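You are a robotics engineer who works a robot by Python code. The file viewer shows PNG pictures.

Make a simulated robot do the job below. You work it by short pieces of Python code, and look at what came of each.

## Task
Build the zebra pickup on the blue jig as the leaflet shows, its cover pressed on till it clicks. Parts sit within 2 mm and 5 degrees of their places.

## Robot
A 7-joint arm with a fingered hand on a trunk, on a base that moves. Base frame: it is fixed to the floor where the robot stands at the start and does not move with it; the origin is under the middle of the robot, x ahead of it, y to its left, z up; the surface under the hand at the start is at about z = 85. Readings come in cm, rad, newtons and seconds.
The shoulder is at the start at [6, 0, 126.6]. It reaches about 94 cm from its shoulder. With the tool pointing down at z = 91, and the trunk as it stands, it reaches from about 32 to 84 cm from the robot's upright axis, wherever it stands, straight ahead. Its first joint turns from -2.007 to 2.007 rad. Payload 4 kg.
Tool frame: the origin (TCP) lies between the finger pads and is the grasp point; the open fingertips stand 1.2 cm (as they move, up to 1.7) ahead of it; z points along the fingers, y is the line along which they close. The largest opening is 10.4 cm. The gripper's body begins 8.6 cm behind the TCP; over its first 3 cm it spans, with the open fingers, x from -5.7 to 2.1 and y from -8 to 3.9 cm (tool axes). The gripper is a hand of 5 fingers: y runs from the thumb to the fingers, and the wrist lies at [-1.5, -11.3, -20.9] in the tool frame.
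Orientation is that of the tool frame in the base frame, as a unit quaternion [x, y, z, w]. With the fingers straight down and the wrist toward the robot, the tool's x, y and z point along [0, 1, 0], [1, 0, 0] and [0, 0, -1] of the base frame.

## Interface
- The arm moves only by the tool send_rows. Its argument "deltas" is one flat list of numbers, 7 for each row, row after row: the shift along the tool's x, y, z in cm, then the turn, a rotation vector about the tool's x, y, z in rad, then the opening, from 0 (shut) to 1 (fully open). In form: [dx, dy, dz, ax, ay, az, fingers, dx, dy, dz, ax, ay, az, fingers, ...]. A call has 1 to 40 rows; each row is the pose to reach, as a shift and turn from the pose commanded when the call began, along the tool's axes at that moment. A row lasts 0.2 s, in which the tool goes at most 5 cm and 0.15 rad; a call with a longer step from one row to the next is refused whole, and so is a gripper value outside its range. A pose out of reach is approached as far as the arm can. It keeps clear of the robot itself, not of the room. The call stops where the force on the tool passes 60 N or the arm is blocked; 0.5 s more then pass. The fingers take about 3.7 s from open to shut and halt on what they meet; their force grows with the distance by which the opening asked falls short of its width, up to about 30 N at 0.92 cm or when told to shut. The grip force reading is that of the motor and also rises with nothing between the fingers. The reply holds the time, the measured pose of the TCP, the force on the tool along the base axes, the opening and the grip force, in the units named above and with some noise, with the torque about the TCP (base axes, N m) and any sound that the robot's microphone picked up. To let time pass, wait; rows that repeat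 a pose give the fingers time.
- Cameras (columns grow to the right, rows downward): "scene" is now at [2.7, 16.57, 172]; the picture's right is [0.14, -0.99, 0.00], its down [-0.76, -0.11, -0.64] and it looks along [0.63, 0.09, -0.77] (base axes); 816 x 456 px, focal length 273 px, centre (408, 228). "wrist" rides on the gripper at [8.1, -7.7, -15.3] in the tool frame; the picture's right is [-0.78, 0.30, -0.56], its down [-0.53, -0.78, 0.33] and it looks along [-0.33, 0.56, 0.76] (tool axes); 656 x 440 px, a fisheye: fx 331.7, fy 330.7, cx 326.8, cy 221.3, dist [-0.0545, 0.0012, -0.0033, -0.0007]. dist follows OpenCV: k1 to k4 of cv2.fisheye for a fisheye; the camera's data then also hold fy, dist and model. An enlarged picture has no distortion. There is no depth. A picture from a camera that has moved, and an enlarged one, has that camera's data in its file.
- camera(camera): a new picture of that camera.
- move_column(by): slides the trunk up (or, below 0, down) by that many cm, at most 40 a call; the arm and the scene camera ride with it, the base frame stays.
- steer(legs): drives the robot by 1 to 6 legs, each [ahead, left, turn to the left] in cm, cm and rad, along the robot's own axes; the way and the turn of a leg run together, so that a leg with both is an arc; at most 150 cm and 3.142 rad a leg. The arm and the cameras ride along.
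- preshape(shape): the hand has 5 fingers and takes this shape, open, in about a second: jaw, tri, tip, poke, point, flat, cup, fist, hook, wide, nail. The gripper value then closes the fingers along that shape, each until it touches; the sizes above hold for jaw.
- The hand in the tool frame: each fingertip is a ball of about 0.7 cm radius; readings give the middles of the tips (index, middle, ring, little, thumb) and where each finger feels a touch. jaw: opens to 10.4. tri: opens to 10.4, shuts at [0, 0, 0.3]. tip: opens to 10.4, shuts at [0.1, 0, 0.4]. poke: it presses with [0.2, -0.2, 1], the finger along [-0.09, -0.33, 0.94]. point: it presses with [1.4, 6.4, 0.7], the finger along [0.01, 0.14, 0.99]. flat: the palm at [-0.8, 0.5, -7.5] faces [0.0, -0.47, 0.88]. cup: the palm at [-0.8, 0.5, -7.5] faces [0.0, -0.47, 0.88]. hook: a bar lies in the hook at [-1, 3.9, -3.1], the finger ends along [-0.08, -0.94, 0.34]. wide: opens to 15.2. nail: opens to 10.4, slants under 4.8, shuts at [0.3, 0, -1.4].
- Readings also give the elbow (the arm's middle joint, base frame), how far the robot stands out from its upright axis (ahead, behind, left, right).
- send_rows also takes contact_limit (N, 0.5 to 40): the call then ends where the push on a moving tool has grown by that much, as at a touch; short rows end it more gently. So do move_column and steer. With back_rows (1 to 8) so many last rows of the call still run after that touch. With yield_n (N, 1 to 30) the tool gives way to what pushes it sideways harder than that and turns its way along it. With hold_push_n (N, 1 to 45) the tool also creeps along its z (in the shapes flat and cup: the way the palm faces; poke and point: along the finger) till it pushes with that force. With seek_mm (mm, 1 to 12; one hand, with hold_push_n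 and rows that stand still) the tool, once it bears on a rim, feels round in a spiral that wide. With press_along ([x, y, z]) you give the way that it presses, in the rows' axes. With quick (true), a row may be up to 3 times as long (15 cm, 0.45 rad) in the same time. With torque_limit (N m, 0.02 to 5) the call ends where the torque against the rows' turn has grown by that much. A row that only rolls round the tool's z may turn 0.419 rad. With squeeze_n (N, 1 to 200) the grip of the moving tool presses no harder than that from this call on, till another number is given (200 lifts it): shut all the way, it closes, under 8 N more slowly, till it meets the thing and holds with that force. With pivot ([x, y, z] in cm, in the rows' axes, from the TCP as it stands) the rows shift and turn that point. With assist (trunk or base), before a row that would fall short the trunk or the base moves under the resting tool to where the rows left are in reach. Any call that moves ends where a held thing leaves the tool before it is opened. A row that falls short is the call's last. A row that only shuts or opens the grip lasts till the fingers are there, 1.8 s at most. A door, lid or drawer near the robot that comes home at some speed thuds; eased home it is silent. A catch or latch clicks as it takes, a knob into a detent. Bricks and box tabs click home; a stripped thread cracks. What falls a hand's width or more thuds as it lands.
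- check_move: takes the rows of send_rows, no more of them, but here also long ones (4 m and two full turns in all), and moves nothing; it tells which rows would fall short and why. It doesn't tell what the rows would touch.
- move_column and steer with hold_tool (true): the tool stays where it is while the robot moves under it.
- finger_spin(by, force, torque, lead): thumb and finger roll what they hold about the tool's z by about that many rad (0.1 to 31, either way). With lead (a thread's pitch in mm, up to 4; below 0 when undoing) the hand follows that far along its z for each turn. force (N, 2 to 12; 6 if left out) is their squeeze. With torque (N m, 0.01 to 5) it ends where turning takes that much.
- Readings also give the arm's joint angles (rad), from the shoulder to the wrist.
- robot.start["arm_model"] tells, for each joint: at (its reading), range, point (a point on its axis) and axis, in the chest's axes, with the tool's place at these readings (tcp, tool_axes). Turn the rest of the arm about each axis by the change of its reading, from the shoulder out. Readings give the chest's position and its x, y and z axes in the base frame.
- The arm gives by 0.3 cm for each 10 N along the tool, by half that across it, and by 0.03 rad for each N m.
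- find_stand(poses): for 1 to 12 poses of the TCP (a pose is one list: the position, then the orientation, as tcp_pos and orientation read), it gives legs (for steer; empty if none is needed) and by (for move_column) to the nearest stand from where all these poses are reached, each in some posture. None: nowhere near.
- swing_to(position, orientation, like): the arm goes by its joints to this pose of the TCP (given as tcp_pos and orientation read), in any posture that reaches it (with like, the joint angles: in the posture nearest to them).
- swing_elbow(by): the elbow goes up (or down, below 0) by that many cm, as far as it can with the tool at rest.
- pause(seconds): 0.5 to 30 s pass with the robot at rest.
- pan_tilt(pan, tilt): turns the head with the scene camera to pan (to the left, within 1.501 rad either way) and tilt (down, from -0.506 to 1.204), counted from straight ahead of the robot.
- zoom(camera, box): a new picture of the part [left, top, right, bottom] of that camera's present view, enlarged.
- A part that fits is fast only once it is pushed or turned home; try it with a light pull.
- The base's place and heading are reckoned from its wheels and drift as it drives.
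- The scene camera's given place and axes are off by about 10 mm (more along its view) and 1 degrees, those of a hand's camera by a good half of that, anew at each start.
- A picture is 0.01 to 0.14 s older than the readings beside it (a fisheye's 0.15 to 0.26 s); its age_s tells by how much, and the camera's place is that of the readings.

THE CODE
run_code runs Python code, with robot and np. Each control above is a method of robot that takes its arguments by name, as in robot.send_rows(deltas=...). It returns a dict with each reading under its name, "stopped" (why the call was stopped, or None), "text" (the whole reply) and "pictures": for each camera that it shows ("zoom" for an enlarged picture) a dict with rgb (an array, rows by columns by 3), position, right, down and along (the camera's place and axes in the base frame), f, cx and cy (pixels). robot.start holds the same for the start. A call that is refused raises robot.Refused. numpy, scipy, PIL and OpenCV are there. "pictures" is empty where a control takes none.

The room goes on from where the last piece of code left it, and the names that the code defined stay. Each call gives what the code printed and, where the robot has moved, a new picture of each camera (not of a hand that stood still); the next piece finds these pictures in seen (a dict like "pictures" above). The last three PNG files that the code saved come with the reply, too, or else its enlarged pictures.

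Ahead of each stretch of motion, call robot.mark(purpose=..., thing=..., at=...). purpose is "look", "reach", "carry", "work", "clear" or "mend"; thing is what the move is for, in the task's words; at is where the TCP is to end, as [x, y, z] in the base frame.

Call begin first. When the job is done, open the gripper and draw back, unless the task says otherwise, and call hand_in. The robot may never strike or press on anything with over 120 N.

Request:
begin()

```text
The code runs in /workdir/runs/start0.
t: 0.0
tcp_pos: [43.86, -7.94, 110.13]
orientation: [0.707, 0.707, -0.001, 0.0]
ft_force: [0.3, 0.2, 0.4]
wrist_torque: [0.03, 0.0, 0.01]
opening: 10.34
finger_force: 0.0
shape: jaw
fingertips: [[0.58, 5.78, 0.28], [-1.17, 5.97, 0.39], [-2.75, 5.88, -0.05], [-4.36, 5.68, -1.86], [-0.02, -5.96, 0.19]]
joint angles: [0.466, 0.257, 0.126, 2.307, -1.391, -0.182, 1.091]
elbow: [13.88, -3.99, 160.63]
trunk travel left (down, up): [-84.6, 14.4]
robot x, y, heading: [-0.45, -0.21, -0.001]
stands out: [51.4, 27.6, 27.6, 27.6]
chest position: [0.1, 0.03, 126.68]
chest axes: [[1.0, 0.0, -0.0009], [0.0, 1.0, -0.0003], [0.0009, 0.0003, 1.0]]
head pan, tilt: [0.143, 0.878]
at 0 s; pictures: scene, wrist
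```

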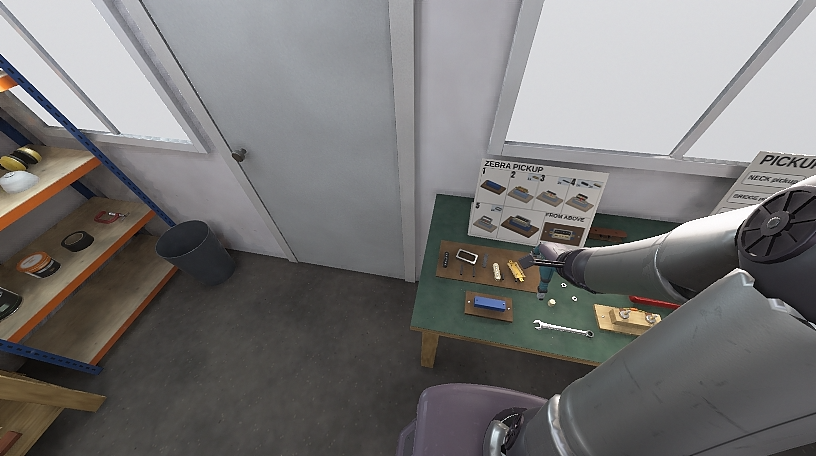

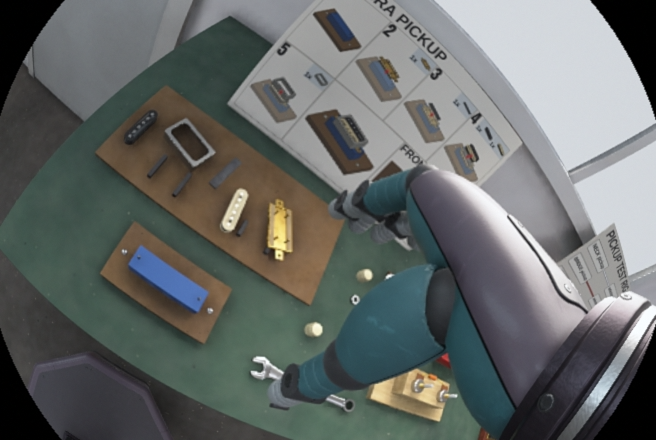

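```python
from PIL import Image
import cv2, json
def z(cam, box, name):
    r = robot.zoom(camera=cam, box=box)
    p = r['pictures']['zoom']
    Image.fromarray(p['rgb']).save(name)
    print(name, p['rgb'].shape, {k:(np.round(v,4).tolist() if not isinstance(v,str) else v) for k,v in p.items() if k!='rgb'})
    return p
print(robot.start.keys())
print(robot.start['arm_model'])
for c,p in robot.start['pictures'].items():
    print(c, {k:v for k,v in p.items() if k!='rgb'})
zl=z('scene',[465,150,615,255],'a.png')
zt=z('scene',[430,235,550,325],'b.png')
zw=z('wrist',[225,0,530,205],'c.png')
```

```text
dict_keys(['stopped', 'text', 't', 'tcp_pos', 'orientation', 'ft_force', 'wrist_torque', 'opening', 'finger_force', 'shape', 'fingertips', 'joint angles', 'elbow', 'trunk travel left (down, up)', 'robot x, y, heading', 'stands out', 'chest position', 'chest axes', 'head pan, tilt', 'pictures', 'arm_model'])
{'at': [0.46653, 0.25621, 0.12636, 2.30663, -1.3919, -0.18117, 1.09135], 'range': [[-1.95477, 1.95477], [-0.31416, 2.70526], [-2.56563, 2.56563], [0.03491, 2.6529], [-2.86234, 2.86234], [-2.00713, 2.00713], [-3.00197, 3.00197]], 'point': [[5.9, -0.04, -9.98], [5.89, -0.04, 0.02], [8.25, -1.24, 10.18], [13.78, -4.04, 33.88], [19.67, -5.83, 24.53], [32.2, -9.63, 4.65], [36.41, -9.63, -0.94]], 'axis': [[0.0009, 0.0003, -1.0], [0.4498, 0.8931, 0.0007], [0.2255, -0.1143, 0.9675], [0.3372, 0.9409, 0.0326], [0.5262, -0.1597, -0.8352], [-0.7081, 0.4615, -0.5344], [0.6025, 0.0002, -0.7981]], 'slides': [False, False, False, False, False, False, False], 'tcp': [43.56, -8.13, -16.27], 'tool_axes': [[0.0001, 1.0, 0.0003], [1.0, -0.0001, 0.0008], [0.0008, 0.0003, -1.0]]}
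scene {'position': array([  2.7 ,  16.57, 172.  ]), 'right': array([ 1.434e-01, -9.897e-01,  2.000e-04]), 'down': array([-0.7623, -0.1106, -0.6378]), 'along': array([ 0.6312,  0.0913, -0.7702]), 'f': 272.7, 'cx': 408.0, 'cy': 228.0, 'age_s': 0.046}
wrist {'position': array([ 36.1 ,   0.18, 125.52]), 'right': array([ 0.2962, -0.7755,  0.5575]), 'down': array([-0.7771, -0.535 , -0.3313]), 'along': array([ 0.5552, -0.3351, -0.7612]), 'f': 331.7, 'cx': 326.8, 'cy': 221.3, 'fy': 330.7, 'dist': array([-0.0545,  0.0012, -0.0033, -0.0007]), 'model': 'fisheye', 'age_s': 0.223}
a.png (456, 816, 3) {'position': [2.7, 16.57, 172.0], 'right': [0.1434, -0.9897, 0.0002], 'down': [-0.7623, -0.1106, -0.6378], 'along': [0.6312, 0.0913, -0.7702], 'f': 1184.5, 'cx': -165.3, 'cy': 338.7, 'age_s': 0.046}
b.png (456, 816, 3) {'position': [2.7, 16.57, 172.0], 'right': [0.1434, -0.9897, 0.0002], 'down': [-0.7623, -0.1106, -0.6378], 'along': [0.6312, 0.0913, -0.7702], 'f': 1381.9, 'cx': -7.5, 'cy': -35.5, 'age_s': 0.046}
c.png (656, 656, 3) {'position': [36.1, 0.18, 125.52], 'right': [0.2962, -0.7755, 0.5575], 'down': [-0.7771, -0.535, -0.3313], 'along': [0.5552, -0.3351, -0.7612], 'f': 484.4, 'cx': 191.8, 'cy': 593.4, 'age_s': 0.223}
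at 0 s; pictures: a.png, b.png, c.png
```

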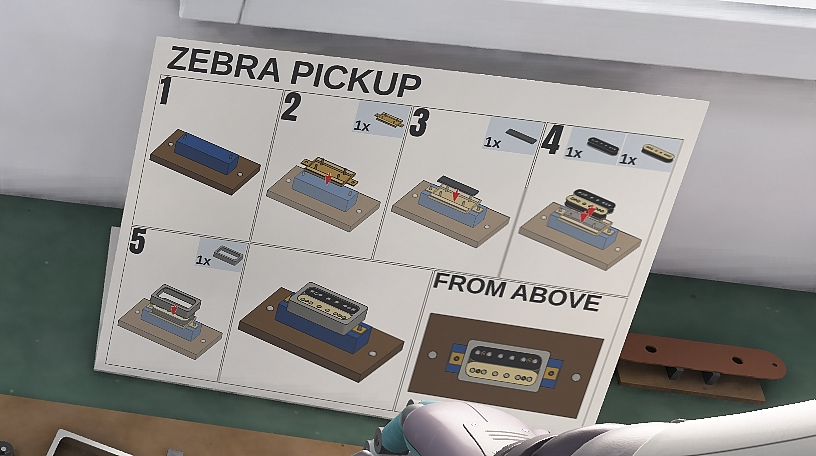

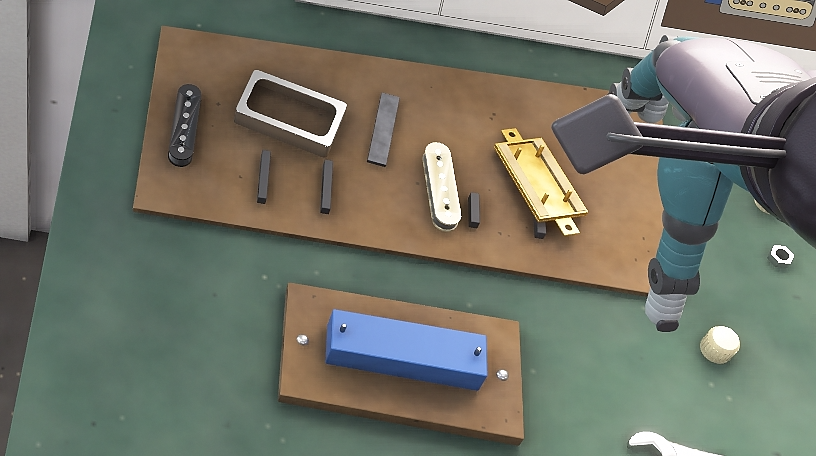

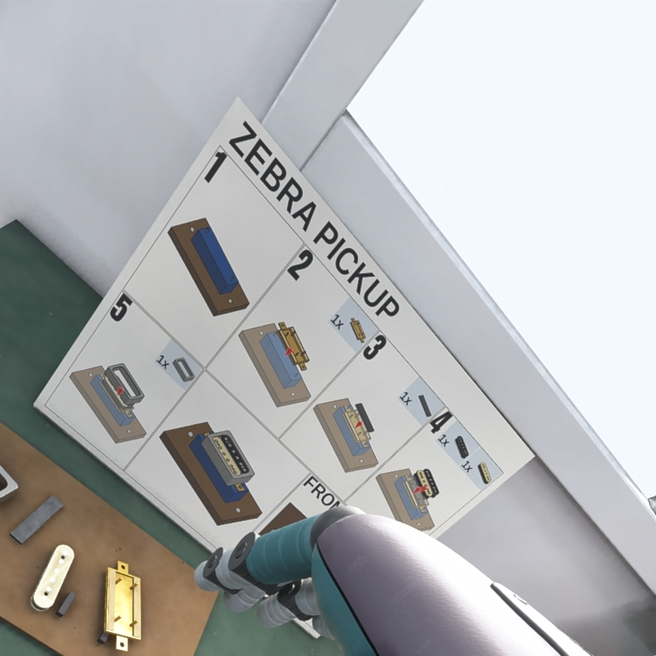

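```python
def zz(cam, box):
    return robot.zoom(camera=cam, box=box)['pictures']['zoom']
def up(p, box, s, name):
    im = Image.fromarray(p['rgb']).crop(box)
    im = im.resize((im.width*s, im.height*s), Image.LANCZOS); im.save(name)
p=z('scene',[502,168,568,208],'a.png')
p=z('scene',[555,172,605,215],'b.png')
p=z('scene',[495,205,590,250],'c.png')
```

```text
a.png (456, 816, 3) {'position': [2.7, 16.57, 172.0], 'right': [0.1434, -0.9897, 0.0002], 'down': [-0.7623, -0.1106, -0.6378], 'along': [0.6312, 0.0913, -0.7702], 'f': 3109.3, 'cx': -1039.8, 'cy': 684.0, 'age_s': 0.046}
b.png (456, 816, 3) {'position': [2.7, 16.57, 172.0], 'right': [0.1434, -0.9897, 0.0002], 'down': [-0.7623, -0.1106, -0.6378], 'along': [0.6312, 0.0913, -0.7702], 'f': 2892.4, 'cx': -1416.0, 'cy': 593.9, 'age_s': 0.046}
c.png (456, 816, 3) {'position': [2.7, 16.57, 172.0], 'right': [0.1434, -0.9897, 0.0002], 'down': [-0.7623, -0.1106, -0.6378], 'along': [0.6312, 0.0913, -0.7702], 'f': 2342.8, 'cx': -747.3, 'cy': 232.3, 'age_s': 0.046}
at 0 s; pictures: a.png, b.png, c.png
```

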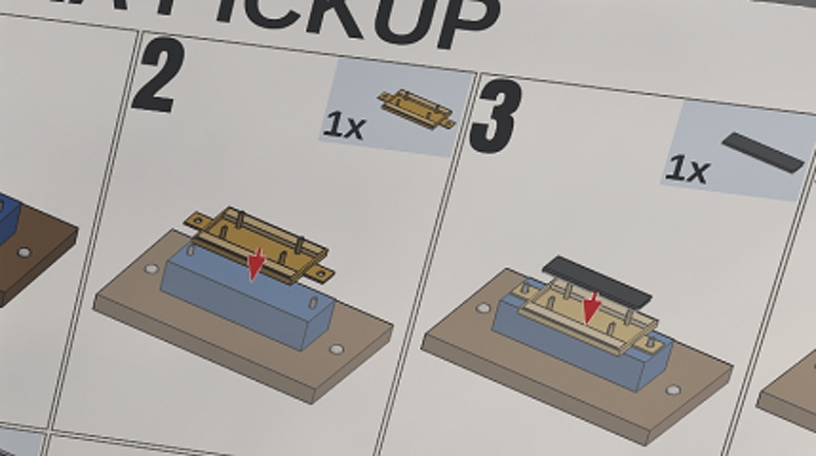

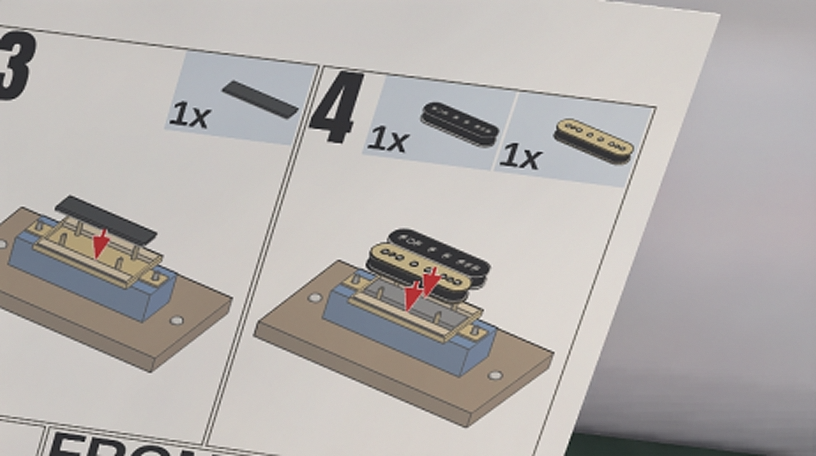

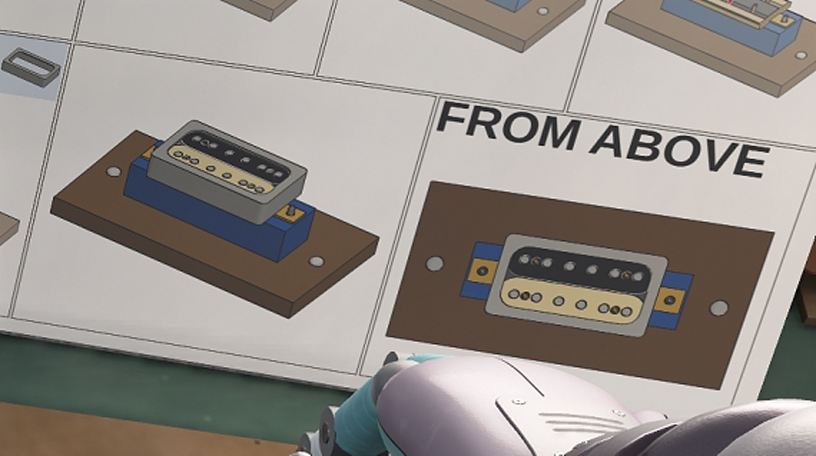

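```python
p=z('wrist',[350,40,435,110],'a.png')
p=z('wrist',[395,85,475,150],'b.png')
p=z('wrist',[435,115,510,190],'c.png')
```

```text
a.png (656, 656, 3) {'position': [36.1, 0.18, 125.52], 'right': [0.2962, -0.7755, 0.5575], 'down': [-0.7771, -0.535, -0.3313], 'along': [0.5552, -0.3351, -0.7612], 'f': 2062.2, 'cx': -151.2, 'cy': 1369.9, 'age_s': 0.223}
b.png (656, 656, 3) {'position': [36.1, 0.18, 125.52], 'right': [0.2962, -0.7755, 0.5575], 'down': [-0.7771, -0.535, -0.3313], 'along': [0.5552, -0.3351, -0.7612], 'f': 2097.6, 'cx': -447.2, 'cy': 1070.6, 'age_s': 0.223}
c.png (656, 656, 3) {'position': [36.1, 0.18, 125.52], 'right': [0.2962, -0.7755, 0.5575], 'down': [-0.7771, -0.535, -0.3313], 'along': [0.5552, -0.3351, -0.7612], 'f': 2042.1, 'cx': -698.1, 'cy': 823.3, 'age_s': 0.223}
at 0 s; pictures: a.png, b.png, c.png
```

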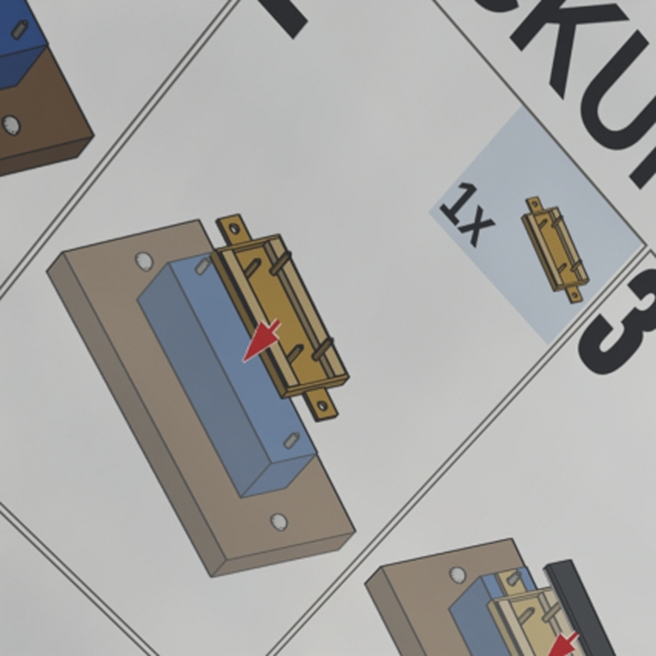

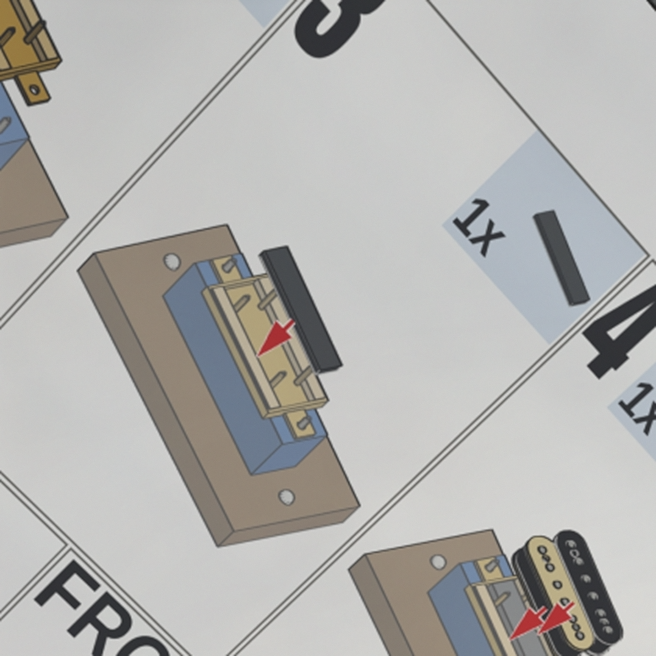

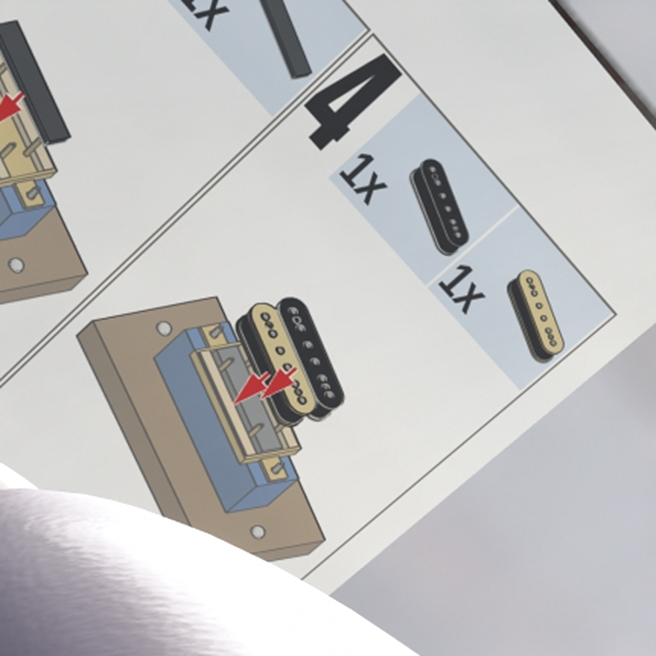

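```python
w1=z('wrist',[205,165,310,270],'a.png')
w2=z('wrist',[115,95,230,205],'b.png')
w3=z('wrist',[105,220,230,340],'c.png')
```

```text
a.png (656, 656, 3) {'position': [36.1, 0.18, 125.52], 'right': [0.2962, -0.7755, 0.5575], 'down': [-0.7771, -0.535, -0.3313], 'along': [0.5552, -0.3351, -0.7612], 'f': 1916.9, 'cx': 752.6, 'cy': 351.8, 'age_s': 0.223}
b.png (656, 656, 3) {'position': [36.1, 0.18, 125.52], 'right': [0.2962, -0.7755, 0.5575], 'down': [-0.7771, -0.535, -0.3313], 'along': [0.5552, -0.3351, -0.7612], 'f': 1241.2, 'cx': 1030.7, 'cy': 667.7, 'age_s': 0.223}
c.png (656, 656, 3) {'position': [36.1, 0.18, 125.52], 'right': [0.2962, -0.7755, 0.5575], 'down': [-0.7771, -0.535, -0.3313], 'along': [0.5552, -0.3351, -0.7612], 'f': 1132.1, 'cx': 997.8, 'cy': 62.8, 'age_s': 0.223}
at 0 s; pictures: a.png, b.png, c.png
```

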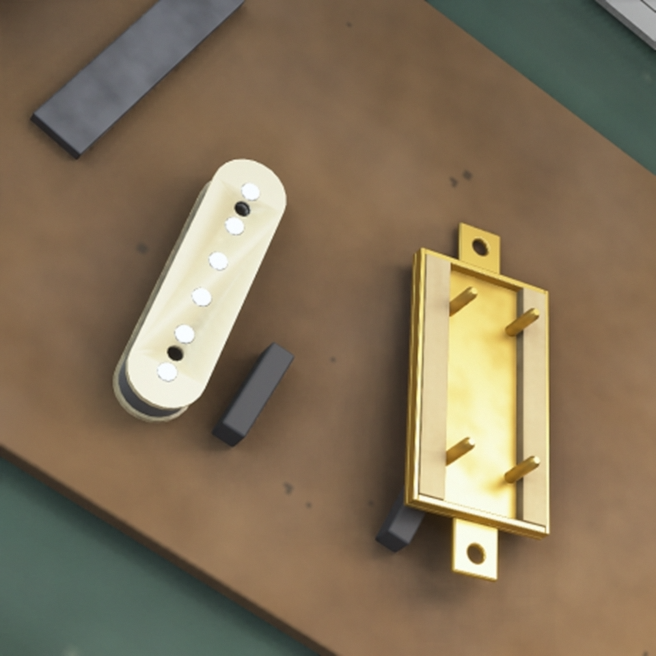

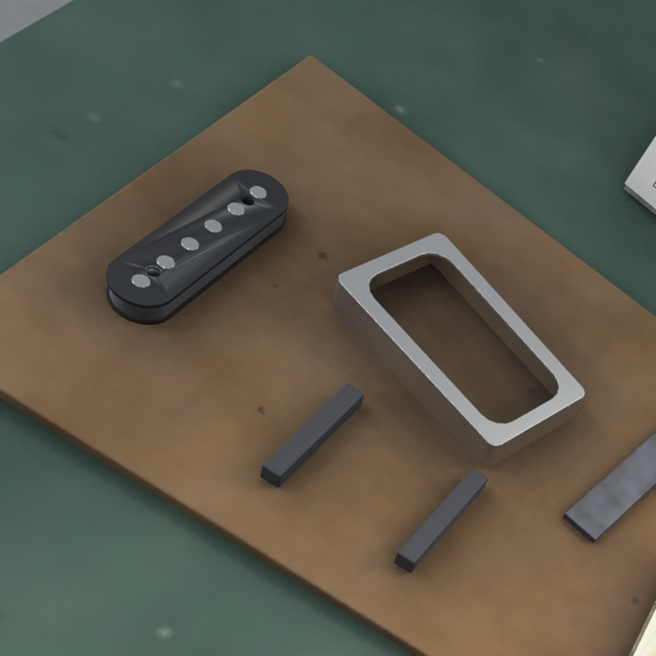

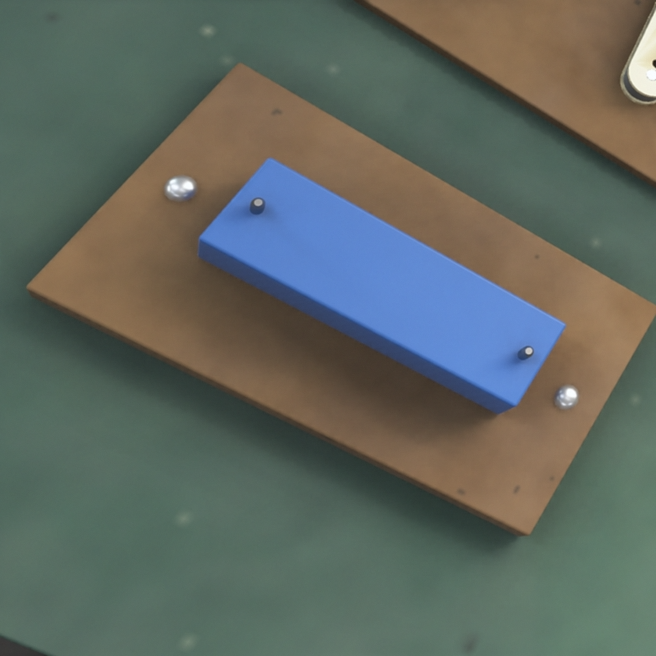

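```python
s1=z('scene',[485,252,535,288],'a.png')
s2=z('scene',[438,244,492,282],'b.png')
s3=z('scene',[462,288,516,324],'c.png')
```

```text
a.png (456, 816, 3) {'position': [2.7, 16.57, 172.0], 'right': [0.1434, -0.9897, 0.0002], 'down': [-0.7623, -0.1106, -0.6378], 'along': [0.6312, 0.0913, -0.7702], 'f': 3454.8, 'cx': -884.0, 'cy': -304.0, 'age_s': 0.046}
b.png (456, 816, 3) {'position': [2.7, 16.57, 172.0], 'right': [0.1434, -0.9897, 0.0002], 'down': [-0.7623, -0.1106, -0.6378], 'along': [0.6312, 0.0913, -0.7702], 'f': 3273.0, 'cx': -276.0, 'cy': -192.0, 'age_s': 0.046}
c.png (456, 816, 3) {'position': [2.7, 16.57, 172.0], 'right': [0.1434, -0.9897, 0.0002], 'down': [-0.7623, -0.1106, -0.6378], 'along': [0.6312, 0.0913, -0.7702], 'f': 3454.8, 'cx': -618.0, 'cy': -760.0, 'age_s': 0.046}
at 0 s; pictures: a.png, b.png, c.png
```

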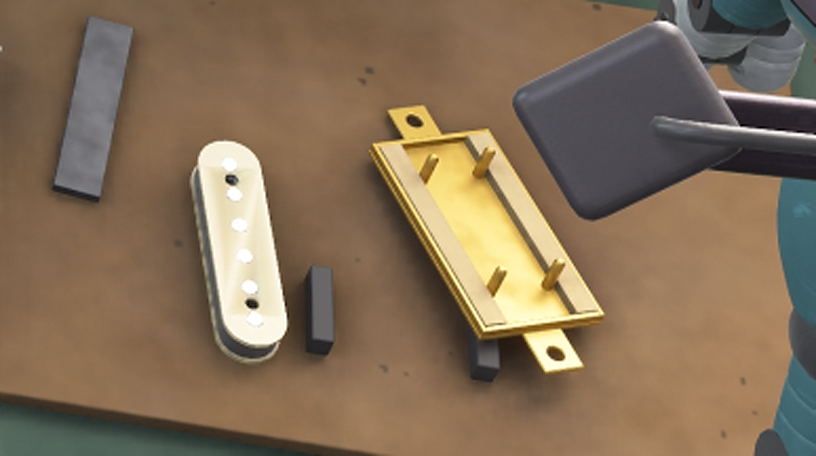

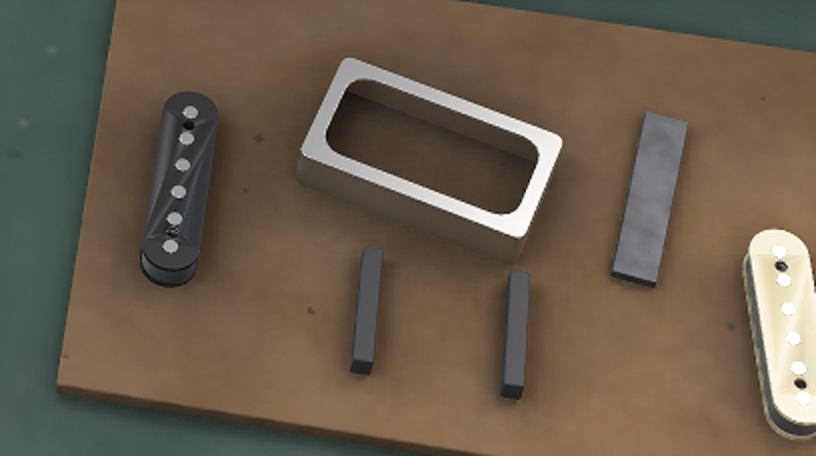

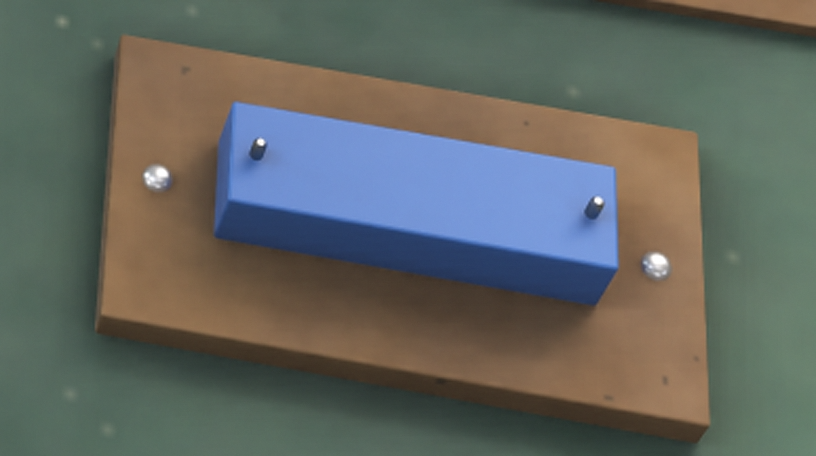

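```python
from scipy.spatial.transform import Rotation as Rot
from scipy.optimize import least_squares
np.set_printoptions(precision=3, suppress=True, linewidth=150)
def ray(p,u,v):
    d=np.array(p['along'])+np.array(p['right'])*(u-p['cx'])/p['f']+np.array(p['down'])*(v-p['cy'])/p['f']
    return np.array(p['position'],float), d/np.linalg.norm(d)
def onz(p,u,v,zv):
    o,d=ray(p,u,v); return o+d*(zv-o[2])/d[2]
def tri(*obs):
    A=np.zeros((3,3));b=np.zeros(3);R=[]
    for p,u,v in obs:
        o,d=ray(p,u,v);M=np.eye(3)-np.outer(d,d);A+=M;b+=M@o;R.append((o,M))
    X=np.linalg.solve(A,b)
    return X,[M@(X-o) for o,M in R]
pts={
'bp_hole_far':((w1,480,247),(s1,414,121)),
'bp_hole_near':((w1,476,553),(s1,555,353)),
'bp_c_fl':((w1,418,248),(s1,372,144)),
'bp_c_fr':((w1,549,290),(s1,489,129)),
'bp_c_nl':((w1,411,500),(s1,483,331)),
'bp_c_nr':((w1,550,533),(s1,605,315)),
'cream_h_far':((w1,242,209),(s1,232,179)),
'cream_h_near':((w1,175.5,353),(s1,252,303)),
'mag_nl':((w1,33,115),(s1,53,186)),
'mag_nr':((w1,80,152),(s1,100,195)),
'blk_p_far':((w2,258,192),(s2,190,112)),
'blk_p_near':((w2,141,281),(s2,170,246)),
'jigpinL':((w3,258,202),(s3,260,142)),
'jigpinR':((w3,529,351),(s3,598,201)),
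'jig_fl':((w3,271,158),(s3,234,102)),
'jig_fr':((w3,565,325),(s3,614,168)),
'jig_nl':((w3,199,239),(s3,230,200)),
'jig_nr':((w3,517,405),(s3,617,267)),
'brd_fl':((w3,240,63),(s3,122,36)),
'brd_nl':((w3,27,288),(s3,100,316)),
'brd_nr':((w3,531,534),(s3,709,424)),
'screwL':((w3,181,188),(s3,157,178)),
'screwR':((w3,567,397),(s3,656,265)),
'cov_fl':((w2,444,233),(s2,346,58)),
'cov_nl':((w2,337,276),(s2,301,153)),
'cov_fr':((w2,585,395),(s2,563,137)),
'cov_nr':((w2,496,447),(s2,523,237)),
}
P0={}
for k,o in pts.items():
    X,r=tri(*o);P0[k]=X;print(k,X,r[0]*2)
```

```text
bp_hole_far [ 37.401  -0.461 122.89 ] [-0.668 -0.13  -0.42 ]
bp_hole_near [ 48.833 -10.209  97.979] [-1.701 -3.167  0.173]
bp_c_fl [ 40.964  -1.607 117.078] [-0.888 -0.251 -0.526]
bp_c_fr [ 28.381   3.209 136.029] [-0.846 -0.204 -0.514]
bp_c_nl [ 45.892  -6.879 103.783] [-1.964 -2.511 -0.305]
bp_c_nr [ 50.621 -11.824  96.839] [-1.521 -3.401  0.408]
cream_h_far [ 46.676  -1.828 106.867] [-1.015 -0.336 -0.579]
cream_h_near [ 46.333  -2.802 103.036] [-1.698 -1.11  -0.729]
mag_nl [ 49.993   0.634 100.546] [-0.916 -0.266 -0.539]
mag_nr [ 49.148  -0.163 101.77 ] [-0.989 -0.318 -0.568]
blk_p_far [56.579 11.029 95.261] [-0.189 -0.008 -0.132]
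blk_p_near [52.739 11.345 94.672] [-0.629 -0.128 -0.395]
jigpinL [41.887  1.991 95.812] [-1.85  -1.721 -0.578]
jigpinR [42.078 -5.615 94.241] [-1.692 -2.859  0.03 ]
jig_fl [42.925  2.451 95.614] [-1.813 -1.536 -0.632]
jig_fr [43.081 -6.112 94.079] [-1.715 -2.858  0.015]
jig_nl [40.886  2.537 94.63 ] [-1.864 -1.825 -0.543]
jig_nr [41.176 -6.359 92.547] [-1.56  -2.993  0.18 ]
brd_fl [45.038  4.657 94.085] [-1.674 -1.123 -0.709]
brd_nl [38.987  5.063 91.37 ] [-1.84  -1.84  -0.522]
brd_nr [39.156 -9.368 88.276] [-1.176 -3.272  0.576]
screwL [42.08   3.833 92.815] [-1.839 -1.617 -0.614]
screwR [42.37  -7.911 90.335] [-1.513 -3.127  0.277]
cov_fl [57.439  6.973 97.315] [ 0.005 -0.     0.004]
cov_nl [54.68   8.056 96.81 ] [-0.34  -0.028 -0.231]
cov_fr [ 52.961   1.841 101.213] [-0.116 -0.005 -0.081]
cov_nr [51.096  2.658 99.761] [-0.68  -0.146 -0.423]
at 0 s; pictures: none, as the robot has not moved
```

```python
H={'bp':86.0,'cream':86.5,'mag':85.7,'blk':86.5,'jigpin':88.6,'jig_':88,'brd':86,'screw':86.1,'cov':87}
for k,o in pts.items():
    h=[v for kk,v in H.items() if k.startswith(kk)][0]
    a=onz(*o[0],h);b=onz(*o[1],h);print(k,a,b,a-b)
wf=z('wrist',[255,355,330,425],'a.png')
wg=z('wrist',[320,170,420,260],'b.png')
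sf=z('scene',[515,240,585,305],'c.png')
```

```text
bp_hole_far [62.798 -9.218 86.   ] [ 62.625 -13.24   86.   ] [0.173 4.022 0.   ]
bp_hole_near [ 55.53  -12.417  86.   ] [ 55.373 -16.422  86.   ] [0.158 4.005 0.   ]
bp_c_fl [61.751 -7.849 86.   ] [ 61.639 -11.953  86.   ] [0.111 4.104 0.   ]
bp_c_fr [ 62.885 -11.313  86.   ] [ 62.658 -15.388  86.   ] [0.227 4.075 0.   ]
bp_c_nl [ 55.827 -10.446  86.   ] [ 55.794 -14.505  86.   ] [0.032 4.059 0.   ]
bp_c_nr [ 57.007 -13.917  86.   ] [ 56.808 -17.958  86.   ] [0.199 4.041 0.   ]
cream_h_far [59.652 -3.73  86.5  ] [59.509 -7.694 86.5  ] [0.143 3.965 0.   ]
cream_h_near [55.648 -4.102 86.5  ] [55.464 -8.005 86.5  ] [0.185 3.903 0.   ]
mag_nl [59.232  1.127 85.7  ] [59.054 -2.765 85.7  ] [0.179 3.892 0.   ]
mag_nr [59.081 -0.132 85.7  ] [58.942 -4.104 85.7  ] [0.139 3.972 0.   ]
blk_p_far [62.687 14.206 86.5  ] [62.573 10.397 86.5  ] [0.114 3.809 0.   ]
blk_p_near [57.683 14.475 86.5  ] [57.539 10.737 86.5  ] [0.144 3.738 0.   ]
jigpinL [44.524  3.532 88.6  ] [44.425 -0.267 88.6  ] [ 0.098  3.799 -0.   ]
jigpinR [44.151 -4.971 88.6  ] [44.035 -8.763 88.6  ] [0.115 3.792 0.   ]
jig_fl [45.904  4.033 88.   ] [45.759  0.266 88.   ] [0.144 3.767 0.   ]
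jig_fr [45.452 -5.622 88.   ] [45.311 -9.425 88.   ] [0.141 3.803 0.   ]
jig_nl [43.107  4.187 88.   ] [43.005  0.401 88.   ] [0.102 3.786 0.   ]
jig_nr [42.746 -5.542 88.   ] [42.599 -9.282 88.   ] [0.147 3.74  0.   ]
brd_fl [48.53   6.587 86.   ] [48.3    2.863 86.   ] [0.23  3.724 0.   ]
brd_nl [40.54   6.947 86.   ] [40.301  3.358 86.   ] [0.238 3.589 0.   ]
brd_nr [39.937 -8.152 86.   ] [ 39.67  -11.852  86.   ] [0.267 3.7   0.   ]
screwL [44.494  5.608 86.1  ] [44.26   1.932 86.1  ] [0.234 3.676 0.   ]
screwR [43.942 -7.104 86.1  ] [ 43.701 -10.872  86.1  ] [0.24  3.768 0.   ]
cov_fl [65.237  9.457 87.   ] [65.004  5.647 87.   ] [0.233 3.81  0.   ]
cov_nl [61.359 10.809 87.   ] [61.18   6.944 87.   ] [0.178 3.865 0.   ]
cov_fr [62.958  2.821 87.   ] [62.949 -1.109 87.   ] [0.009 3.93  0.   ]
cov_nr [59.224  4.026 87.   ] [59.08   0.162 87.   ] [0.144 3.864 0.   ]
a.png (656, 656, 3) {'position': [36.1, 0.18, 125.52], 'right': [0.2962, -0.7755, 0.5575], 'down': [-0.7771, -0.535, -0.3313], 'along': [0.5552, -0.3351, -0.7612], 'f': 2088.6, 'cx': 589.6, 'cy': -902.5, 'age_s': 0.223}
b.png (656, 656, 3) {'position': [36.1, 0.18, 125.52], 'right': [0.2962, -0.7755, 0.5575], 'down': [-0.7771, -0.535, -0.3313], 'along': [0.5552, -0.3351, -0.7612], 'f': 2094.6, 'cx': 42.9, 'cy': 369.9, 'age_s': 0.223}
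c.png (456, 816, 3) {'position': [2.7, 16.57, 172.0], 'right': [0.1434, -0.9897, 0.0002], 'down': [-0.7623, -0.1106, -0.6378], 'along': [0.6312, 0.0913, -0.7702], 'f': 1913.4, 'cx': -588.2, 'cy': -84.2, 'age_s': 0.046}
at 0 s; pictures: a.png, b.png, c.png
```

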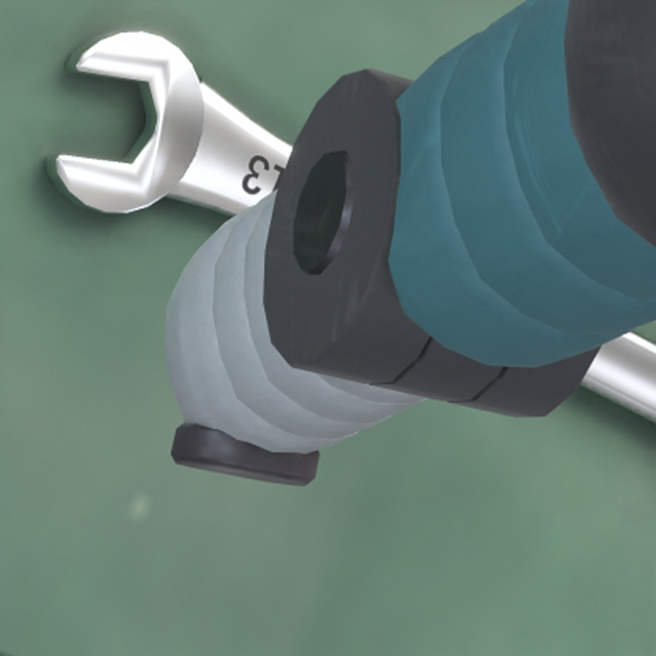

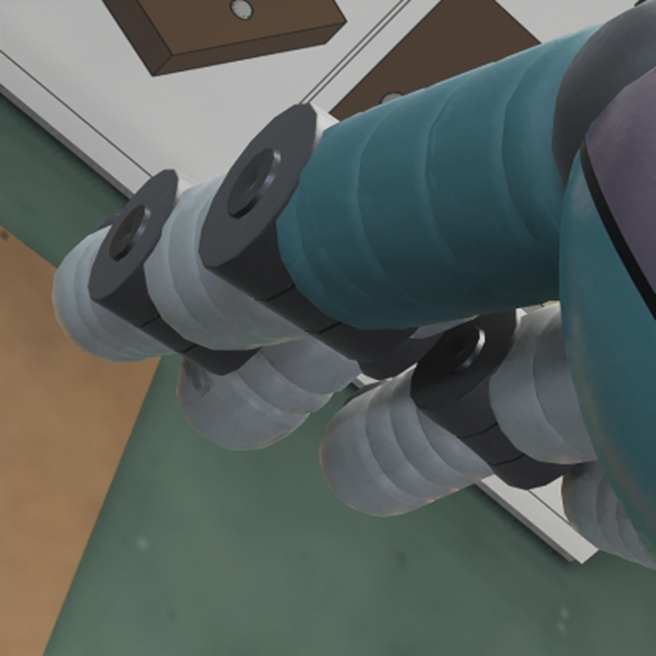

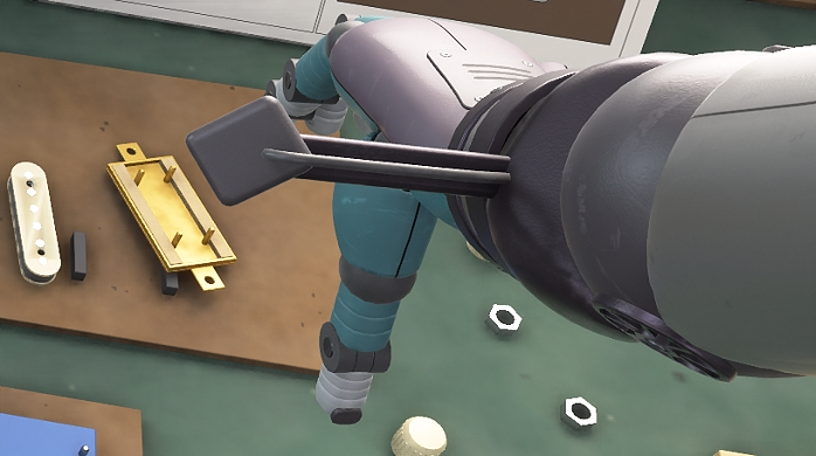

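```python
def proj(p,X):
    d=np.array(X)-np.array(p['position']);zc=d@np.array(p['along'])
    return np.array([p['cx']+p['f']*(d@np.array(p['right']))/zc, p['cy']+p['f']*(d@np.array(p['down']))/zc]).T
st=robot.start
R0=Rot.from_quat(st['orientation']).as_matrix();T0=np.array(st['tcp_pos'])
print(st['orientation'],st['tcp_pos'],st['joint angles'])
tips=np.array(st['fingertips'])@R0.T+T0
def draw(p,Xs,name,r=0.7):
    im=p['rgb'].copy()
    for X in Xs:
        u=proj(p,X);zc=(X-p['position'])@p['along']
        cv2.circle(im,(int(u[0]),int(u[1])),max(2,int(r*p['f']/zc)),(255,0,0),1)
    Image.fromarray(im).save(name)
draw(wf,tips,'a.png');draw(wg,tips,'b.png');draw(sf,list(tips)+[wf['position']],'c.png')
print(proj(sf,tips),proj(sf,wf['position']))
```

```text
[0.707, 0.707, -0.001, 0.0] [43.86, -7.94, 110.13] [0.466, 0.257, 0.126, 2.307, -1.391, -0.182, 1.091]
[[184.154  81.172]
 [228.382  84.064]
 [273.938  84.275]
 [334.47   66.464]
 [239.404 352.198]] [137.348 122.977]
at 0 s; pictures: a.png, b.png, c.png
```

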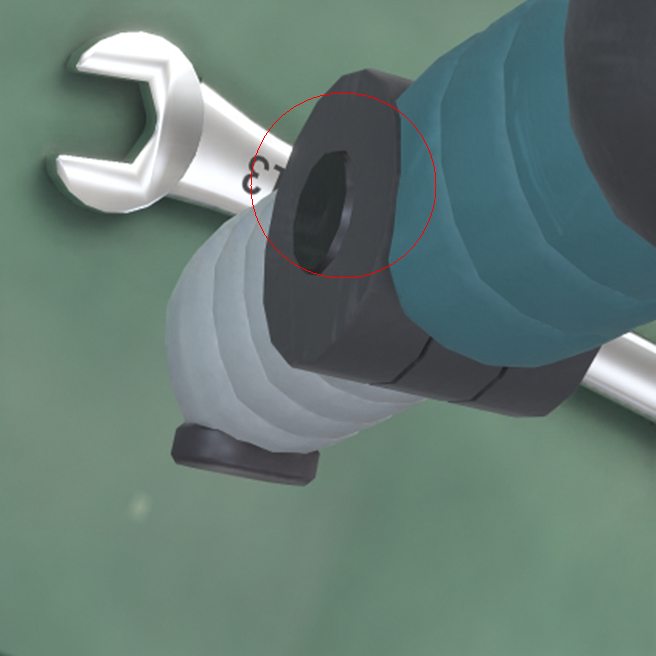

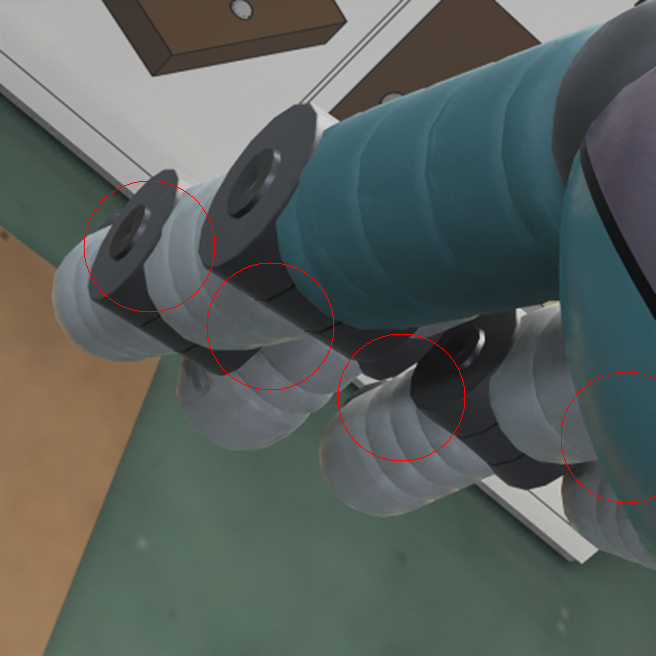

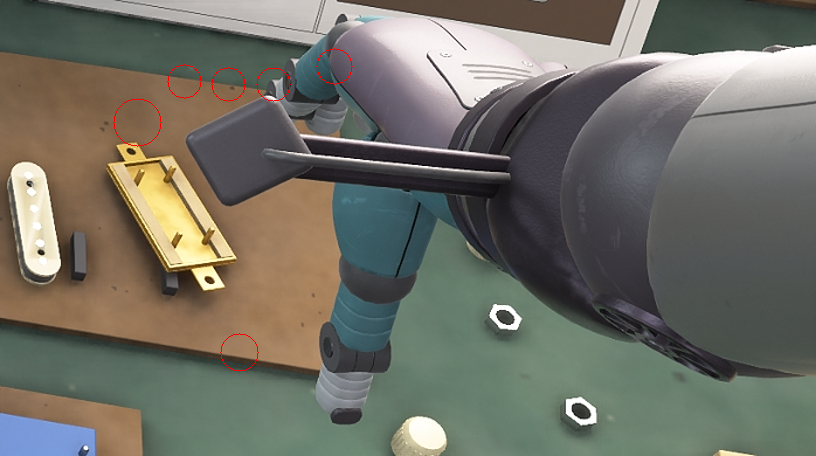

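```python
import time, pickle
V={}
def fish_px(p,X):
    d=np.atleast_2d(X)-p['position']
    c=np.stack([d@p['right'],d@p['down'],d@p['along']],1)
    if p.get('model')!='fisheye':
        return np.stack([p['cx']+p['f']*c[:,0]/c[:,2],p['cy']+p['f']*c[:,1]/c[:,2]],1)
    r=np.hypot(c[:,0],c[:,1]);th=np.arctan2(r,c[:,2]);k=p['dist']
    td=th*(1+k[0]*th**2+k[1]*th**4+k[2]*th**6+k[3]*th**8)
    return np.stack([p['cx']+p['f']*td*c[:,0]/r,p['cy']+p['fy']*td*c[:,1]/r],1)
t=time.time()
r=robot.camera(camera='wrist');print(r.keys(), r['text'][:600], time.time()-t)
t=time.time()
r=robot.zoom(camera='wrist',box=[100,100,210,210]);print(r.keys(), r['text'][:600], time.time()-t)
print({k:v for k,v in r['pictures']['zoom'].items() if k!='rgb'})
```

```text
dict_keys(['stopped', 'text', 'taken', 'pictures']) taken 1.627631664276123
dict_keys(['stopped', 'text', '3.63 times; it has an f, cx and cy of its own', 'pictures']) 3.63 times; it has an f, cx and cy of its own 1.174394130706787
{'position': array([ 36.1 ,   0.18, 125.52]), 'right': array([ 0.296, -0.775,  0.557]), 'down': array([-0.777, -0.535, -0.331]), 'along': array([ 0.555, -0.335, -0.761]), 'f': 1202.5, 'cx': 1101.2, 'cy': 644.8, 'age_s': 0.223}
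at 0 s; pictures: 021_zoom.png
```

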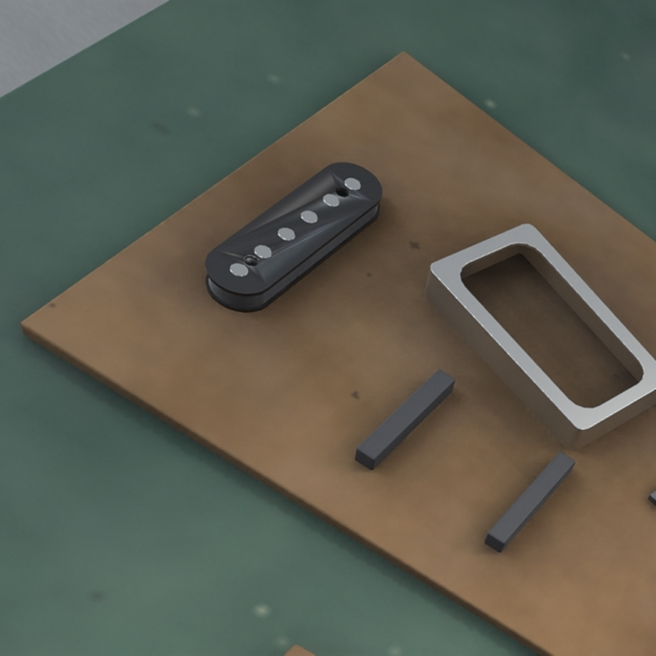

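```python
def snap(name, rd, wrist=True, scene=True, around=None):
    v={'rd':{k:rd[k] for k in rd if k not in('pictures',)}}
    if wrist:
        full=robot.camera(camera='wrist')['pictures']['wrist'];tiles=[]
        for y0 in [0,82,165,248,330]:
            for x0 in [0,91,182,273,364,455,546]:
                if around is not None:
                    u=fish_px(full,np.array(around,float))
                    if not np.any((u[:,0]>x0-45)&(u[:,0]<x0+155)&(u[:,1]>y0-45)&(u[:,1]<y0+155)): continue
                elif x0 in(0,546) and y0 in(0,330): continue
                try: tiles.append(zz('wrist',[x0,y0,x0+110,y0+110]))
                except robot.Refused as e: print(e)
        v['wrist']={'full':full,'tiles':tiles}
    if scene:
        full=robot.camera(camera='scene')['pictures']['scene'];tiles=[]
        c=fish_px(full,np.array([52,-3.5,87.]))[0]
        for dy in(-70,-6):
            for dx in(-110,-26):
                x0=int(c[0]+dx);y0=int(c[1]+dy)
                tiles.append(zz('scene',[x0,y0,x0+136,y0+76]))
        v['scene']={'full':full,'tiles':tiles}
    V[name]=v;return v
def nomR(p):
    M=np.stack([p['right'],p['down'],p['along']],1);u,_,w=np.linalg.svd(M);return u@w
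CAL={'wrist':np.zeros(6),'scene':np.zeros(6)}
DV={}
def campose(name,cam,cal=None,dv=None):
    p=V[name][cam]['full'];c=(cal or CAL)[cam];R=nomR(p)
    o=p['position']+R@c[:3];R=R@Rot.from_rotvec(c[3:]).as_matrix()
    d=(DV if dv is None else dv).get((name,cam))
    if d is not None: o=o+d[:3];R=Rot.from_rotvec(d[3:]).as_matrix()@R
    return o,R
def sample(name,cam,C):
    # C: HxWx3 directions in the camera's own axes
    vv=V[name][cam];f=vv['full'];h,w=C.shape[:2]
    q=dict(f);q.update(position=np.zeros(3),right=np.array([1.,0,0]),down=np.array([0,1.,0]),along=np.array([0,0,1.]))
    u=fish_px(q,C.reshape(-1,3)).reshape(h,w,2).astype(np.float32)-.5
    out=cv2.remap(f['rgb'],u[...,0],u[...,1],cv2.INTER_CUBIC);best=np.zeros((h,w))
    zc=np.maximum(C[...,2],1e-6)
    for t in vv['tiles']:
        H_,W_=t['rgb'].shape[:2]
        x=t['cx']+t['f']*C[...,0]/zc-.5;y=t['cy']+t['f']*C[...,1]/zc-.5
        m=np.minimum(np.minimum(x,W_-1-x),np.minimum(y,H_-1-y));s=m>best
        if s.any():
            im=cv2.remap(t['rgb'],np.clip(x,-5,2000).astype(np.float32),np.clip(y,-5,2000).astype(np.float32),cv2.INTER_CUBIC,borderMode=cv2.BORDER_REPLICATE);out[s]=im[s];best[s]=m[s]
    return out
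class Ortho:
    def __init__(s,name,cam,c,size,ppc):
        s.name,s.cam,s.c,s.ppc=name,cam,np.array(c,float),ppc;s.w,s.h=int(size[0]*ppc),int(size[1]*ppc)
        s.o,s.R=campose(name,cam)
        uu,vv=np.meshgrid(np.arange(s.w),np.arange(s.h));s.rgb=sample(name,cam,(s.X(uu,vv)-s.o)@s.R)
    def X(s,u,v): 
        u=np.asarray(u,float);v=np.asarray(v,float)
        return np.stack([s.c[0]-(v-s.h/2)/s.ppc,s.c[1]-(u-s.w/2)/s.ppc,s.c[2]+0*u],-1)
    def dir(s,u,v):
        d=(s.X(u,v)-s.o)@s.R;return d/np.linalg.norm(d,axis=-1,keepdims=True)
    def save(s,n): Image.fromarray(s.rgb).save(n);return s
class Look:
    def __init__(s,name,cam,X,span,w=900,h=700,upv=(0,0,1)):
        s.name,s.cam,s.w,s.h=name,cam,w,h;o,R=campose(name,cam)
        a=np.array(X,float)-o;dist=np.linalg.norm(a);a/=dist;r=np.cross(a,upv);r/=np.linalg.norm(r);d=np.cross(a,r)
        s.M=R.T@np.stack([r,d,a],1);s.f=w*dist/span
        uu,vv=np.meshgrid(np.arange(w),np.arange(h));s.rgb=sample(name,cam,s.dir(uu,vv))
    def dir(s,u,v):
        u=np.asarray(u,float);v=np.asarray(v,float)
        d=np.stack([(u-s.w/2)/s.f,(v-s.h/2)/s.f,1+0*u],-1)@s.M.T;return d/np.linalg.norm(d,axis=-1,keepdims=True)
    def px(s,X):
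        o,R=campose(s.name,s.cam);c=(np.array(X,float)-o)@R@s.M
        return np.stack([s.w/2+s.f*c[...,0]/c[...,2],s.h/2+s.f*c[...,1]/c[...,2]],-1)
    def onz(s,u,v,zv):
        o,R=campose(s.name,s.cam);d=R@s.dir(u,v);return o+d*(zv-o[2])/d[2]
    def save(s,n,pts=(),lines=()):
        im=s.rgb.copy()
        for X in pts:
            u=s.px(X);cv2.drawMarker(im,(int(round(u[0])),int(round(u[1]))),(255,0,0),cv2.MARKER_CROSS,9,1)
        for L in lines:
            cv2.polylines(im,[np.round(s.px(L)*16).astype(np.int32)],False,(255,0,255),1,cv2.LINE_AA,4)
        Image.fromarray(im).save(n);return s
t=time.time();snap('v0',st);print(time.time()-t)
Ortho('v0','wrist',[53,0,85.5],(46,34),22).save('a.png')
Ortho('v0','scene',[53,-3.9,85.5],(46,34),22).save('b.png')
RD=np.array([[0,1,0],[1,0,0],[0,0,-1.]])
def Ryaw(deg): return Rot.from_euler('z',deg,degrees=True).as_matrix()@RD
def delta(T0,R0,T,R,g): return list(R0.T@(np.array(T)-T0))+list(Rot.from_matrix(R0.T@R).as_rotvec())+[g]
for nm,T,y in [('bp',[60,-10.8,86],-66),('bp',[60,-10.8,86],114),('mag',[62,0,86],85),('mag',[62,0,86],-95),('blk',[60,14,86],87),('blk',[60,14,86],-93),('crm',[58,-4,86],95),('crm',[58,-4,86],-85),('cov',[62,7,86],-19),('jig',[45,-.7,90],-2.5)]:
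    r=robot.check_move(deltas=delta(T0,R0,T,Ryaw(y),.5));print(nm,y,r['text'])
```

```text
40.16091060638428
bp -66 every row is in reach
fingertips at the last pose, as now bent (base frame): [[62.7, -16.0, 85.9], [61.2, -16.8, 85.7], [59.7, -17.5, 86.1], [58.2, -17.9, 88.0], [57.4, -5.5, 86.0]]
bp 114 every row is in reach
fingertips at the last pose, as now bent (base frame): [[56.9, -5.9, 85.9], [58.4, -5.1, 85.8], [60.0, -4.4, 86.2], [61.4, -4.0, 88.1], [62.2, -16.3, 85.9]]
mag 85 every row is in reach
fingertips at the last pose, as now bent (base frame): [[61.7, 5.7, 85.9], [63.4, 5.7, 85.8], [65.1, 5.5, 86.2], [66.6, 5.2, 88.1], [61.3, -6.0, 86.0]]
mag -95 every row is in reach
fingertips at the last pose, as now bent (base frame): [[61.9, -6.0, 85.9], [60.2, -5.9, 85.8], [58.5, -5.8, 86.2], [57.0, -5.4, 88.1], [62.3, 5.8, 86.0]]
blk 87 every row is in reach
fingertips at the last pose, as now bent (base frame): [[59.5, 19.7, 85.9], [61.2, 19.7, 85.8], [62.9, 19.6, 86.2], [64.4, 19.3, 88.1], [59.5, 8.0, 86.0]]
blk -93 every row is in reach
fingertips at the last pose, as now bent (base frame): [[60.1, 8.1, 85.9], [58.4, 8.0, 85.8], [56.7, 8.1, 86.2], [55.2, 8.4, 88.1], [60.1, 19.8, 86.0]]
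crm 95 every row is in reach
fingertips at the last pose, as now bent (base frame): [[56.7, 1.6, 85.9], [58.4, 1.9, 85.8], [60.1, 2.0, 86.2], [61.6, 1.9, 88.1], [58.3, -10.0, 86.0]]
crm -85 every row is in reach
fingertips at the last pose, as now bent (base frame): [[58.9, -9.8, 85.9], [57.2, -10.1, 85.8], [55.6, -10.2, 86.2], [54.0, -10.2, 88.0], [57.3, 1.8, 86.0]]
cov -19 every row is in reach
fingertips at the last pose, as now bent (base frame): [[67.5, 5.6, 85.9], [67.1, 3.9, 85.8], [66.5, 2.3, 86.2], [65.8, 1.0, 88.1], [56.3, 8.8, 86.0]]
jig -2.5 every row is in reach
fingertips at the last pose, as now bent (base frame): [[50.7, -0.5, 89.9], [50.7, -2.2, 89.8], [50.6, -3.9, 90.1], [50.3, -5.4, 92.0], [38.9, -0.6, 89.9]]
at 0 s; pictures: scene, wrist, a.png, b.png
```

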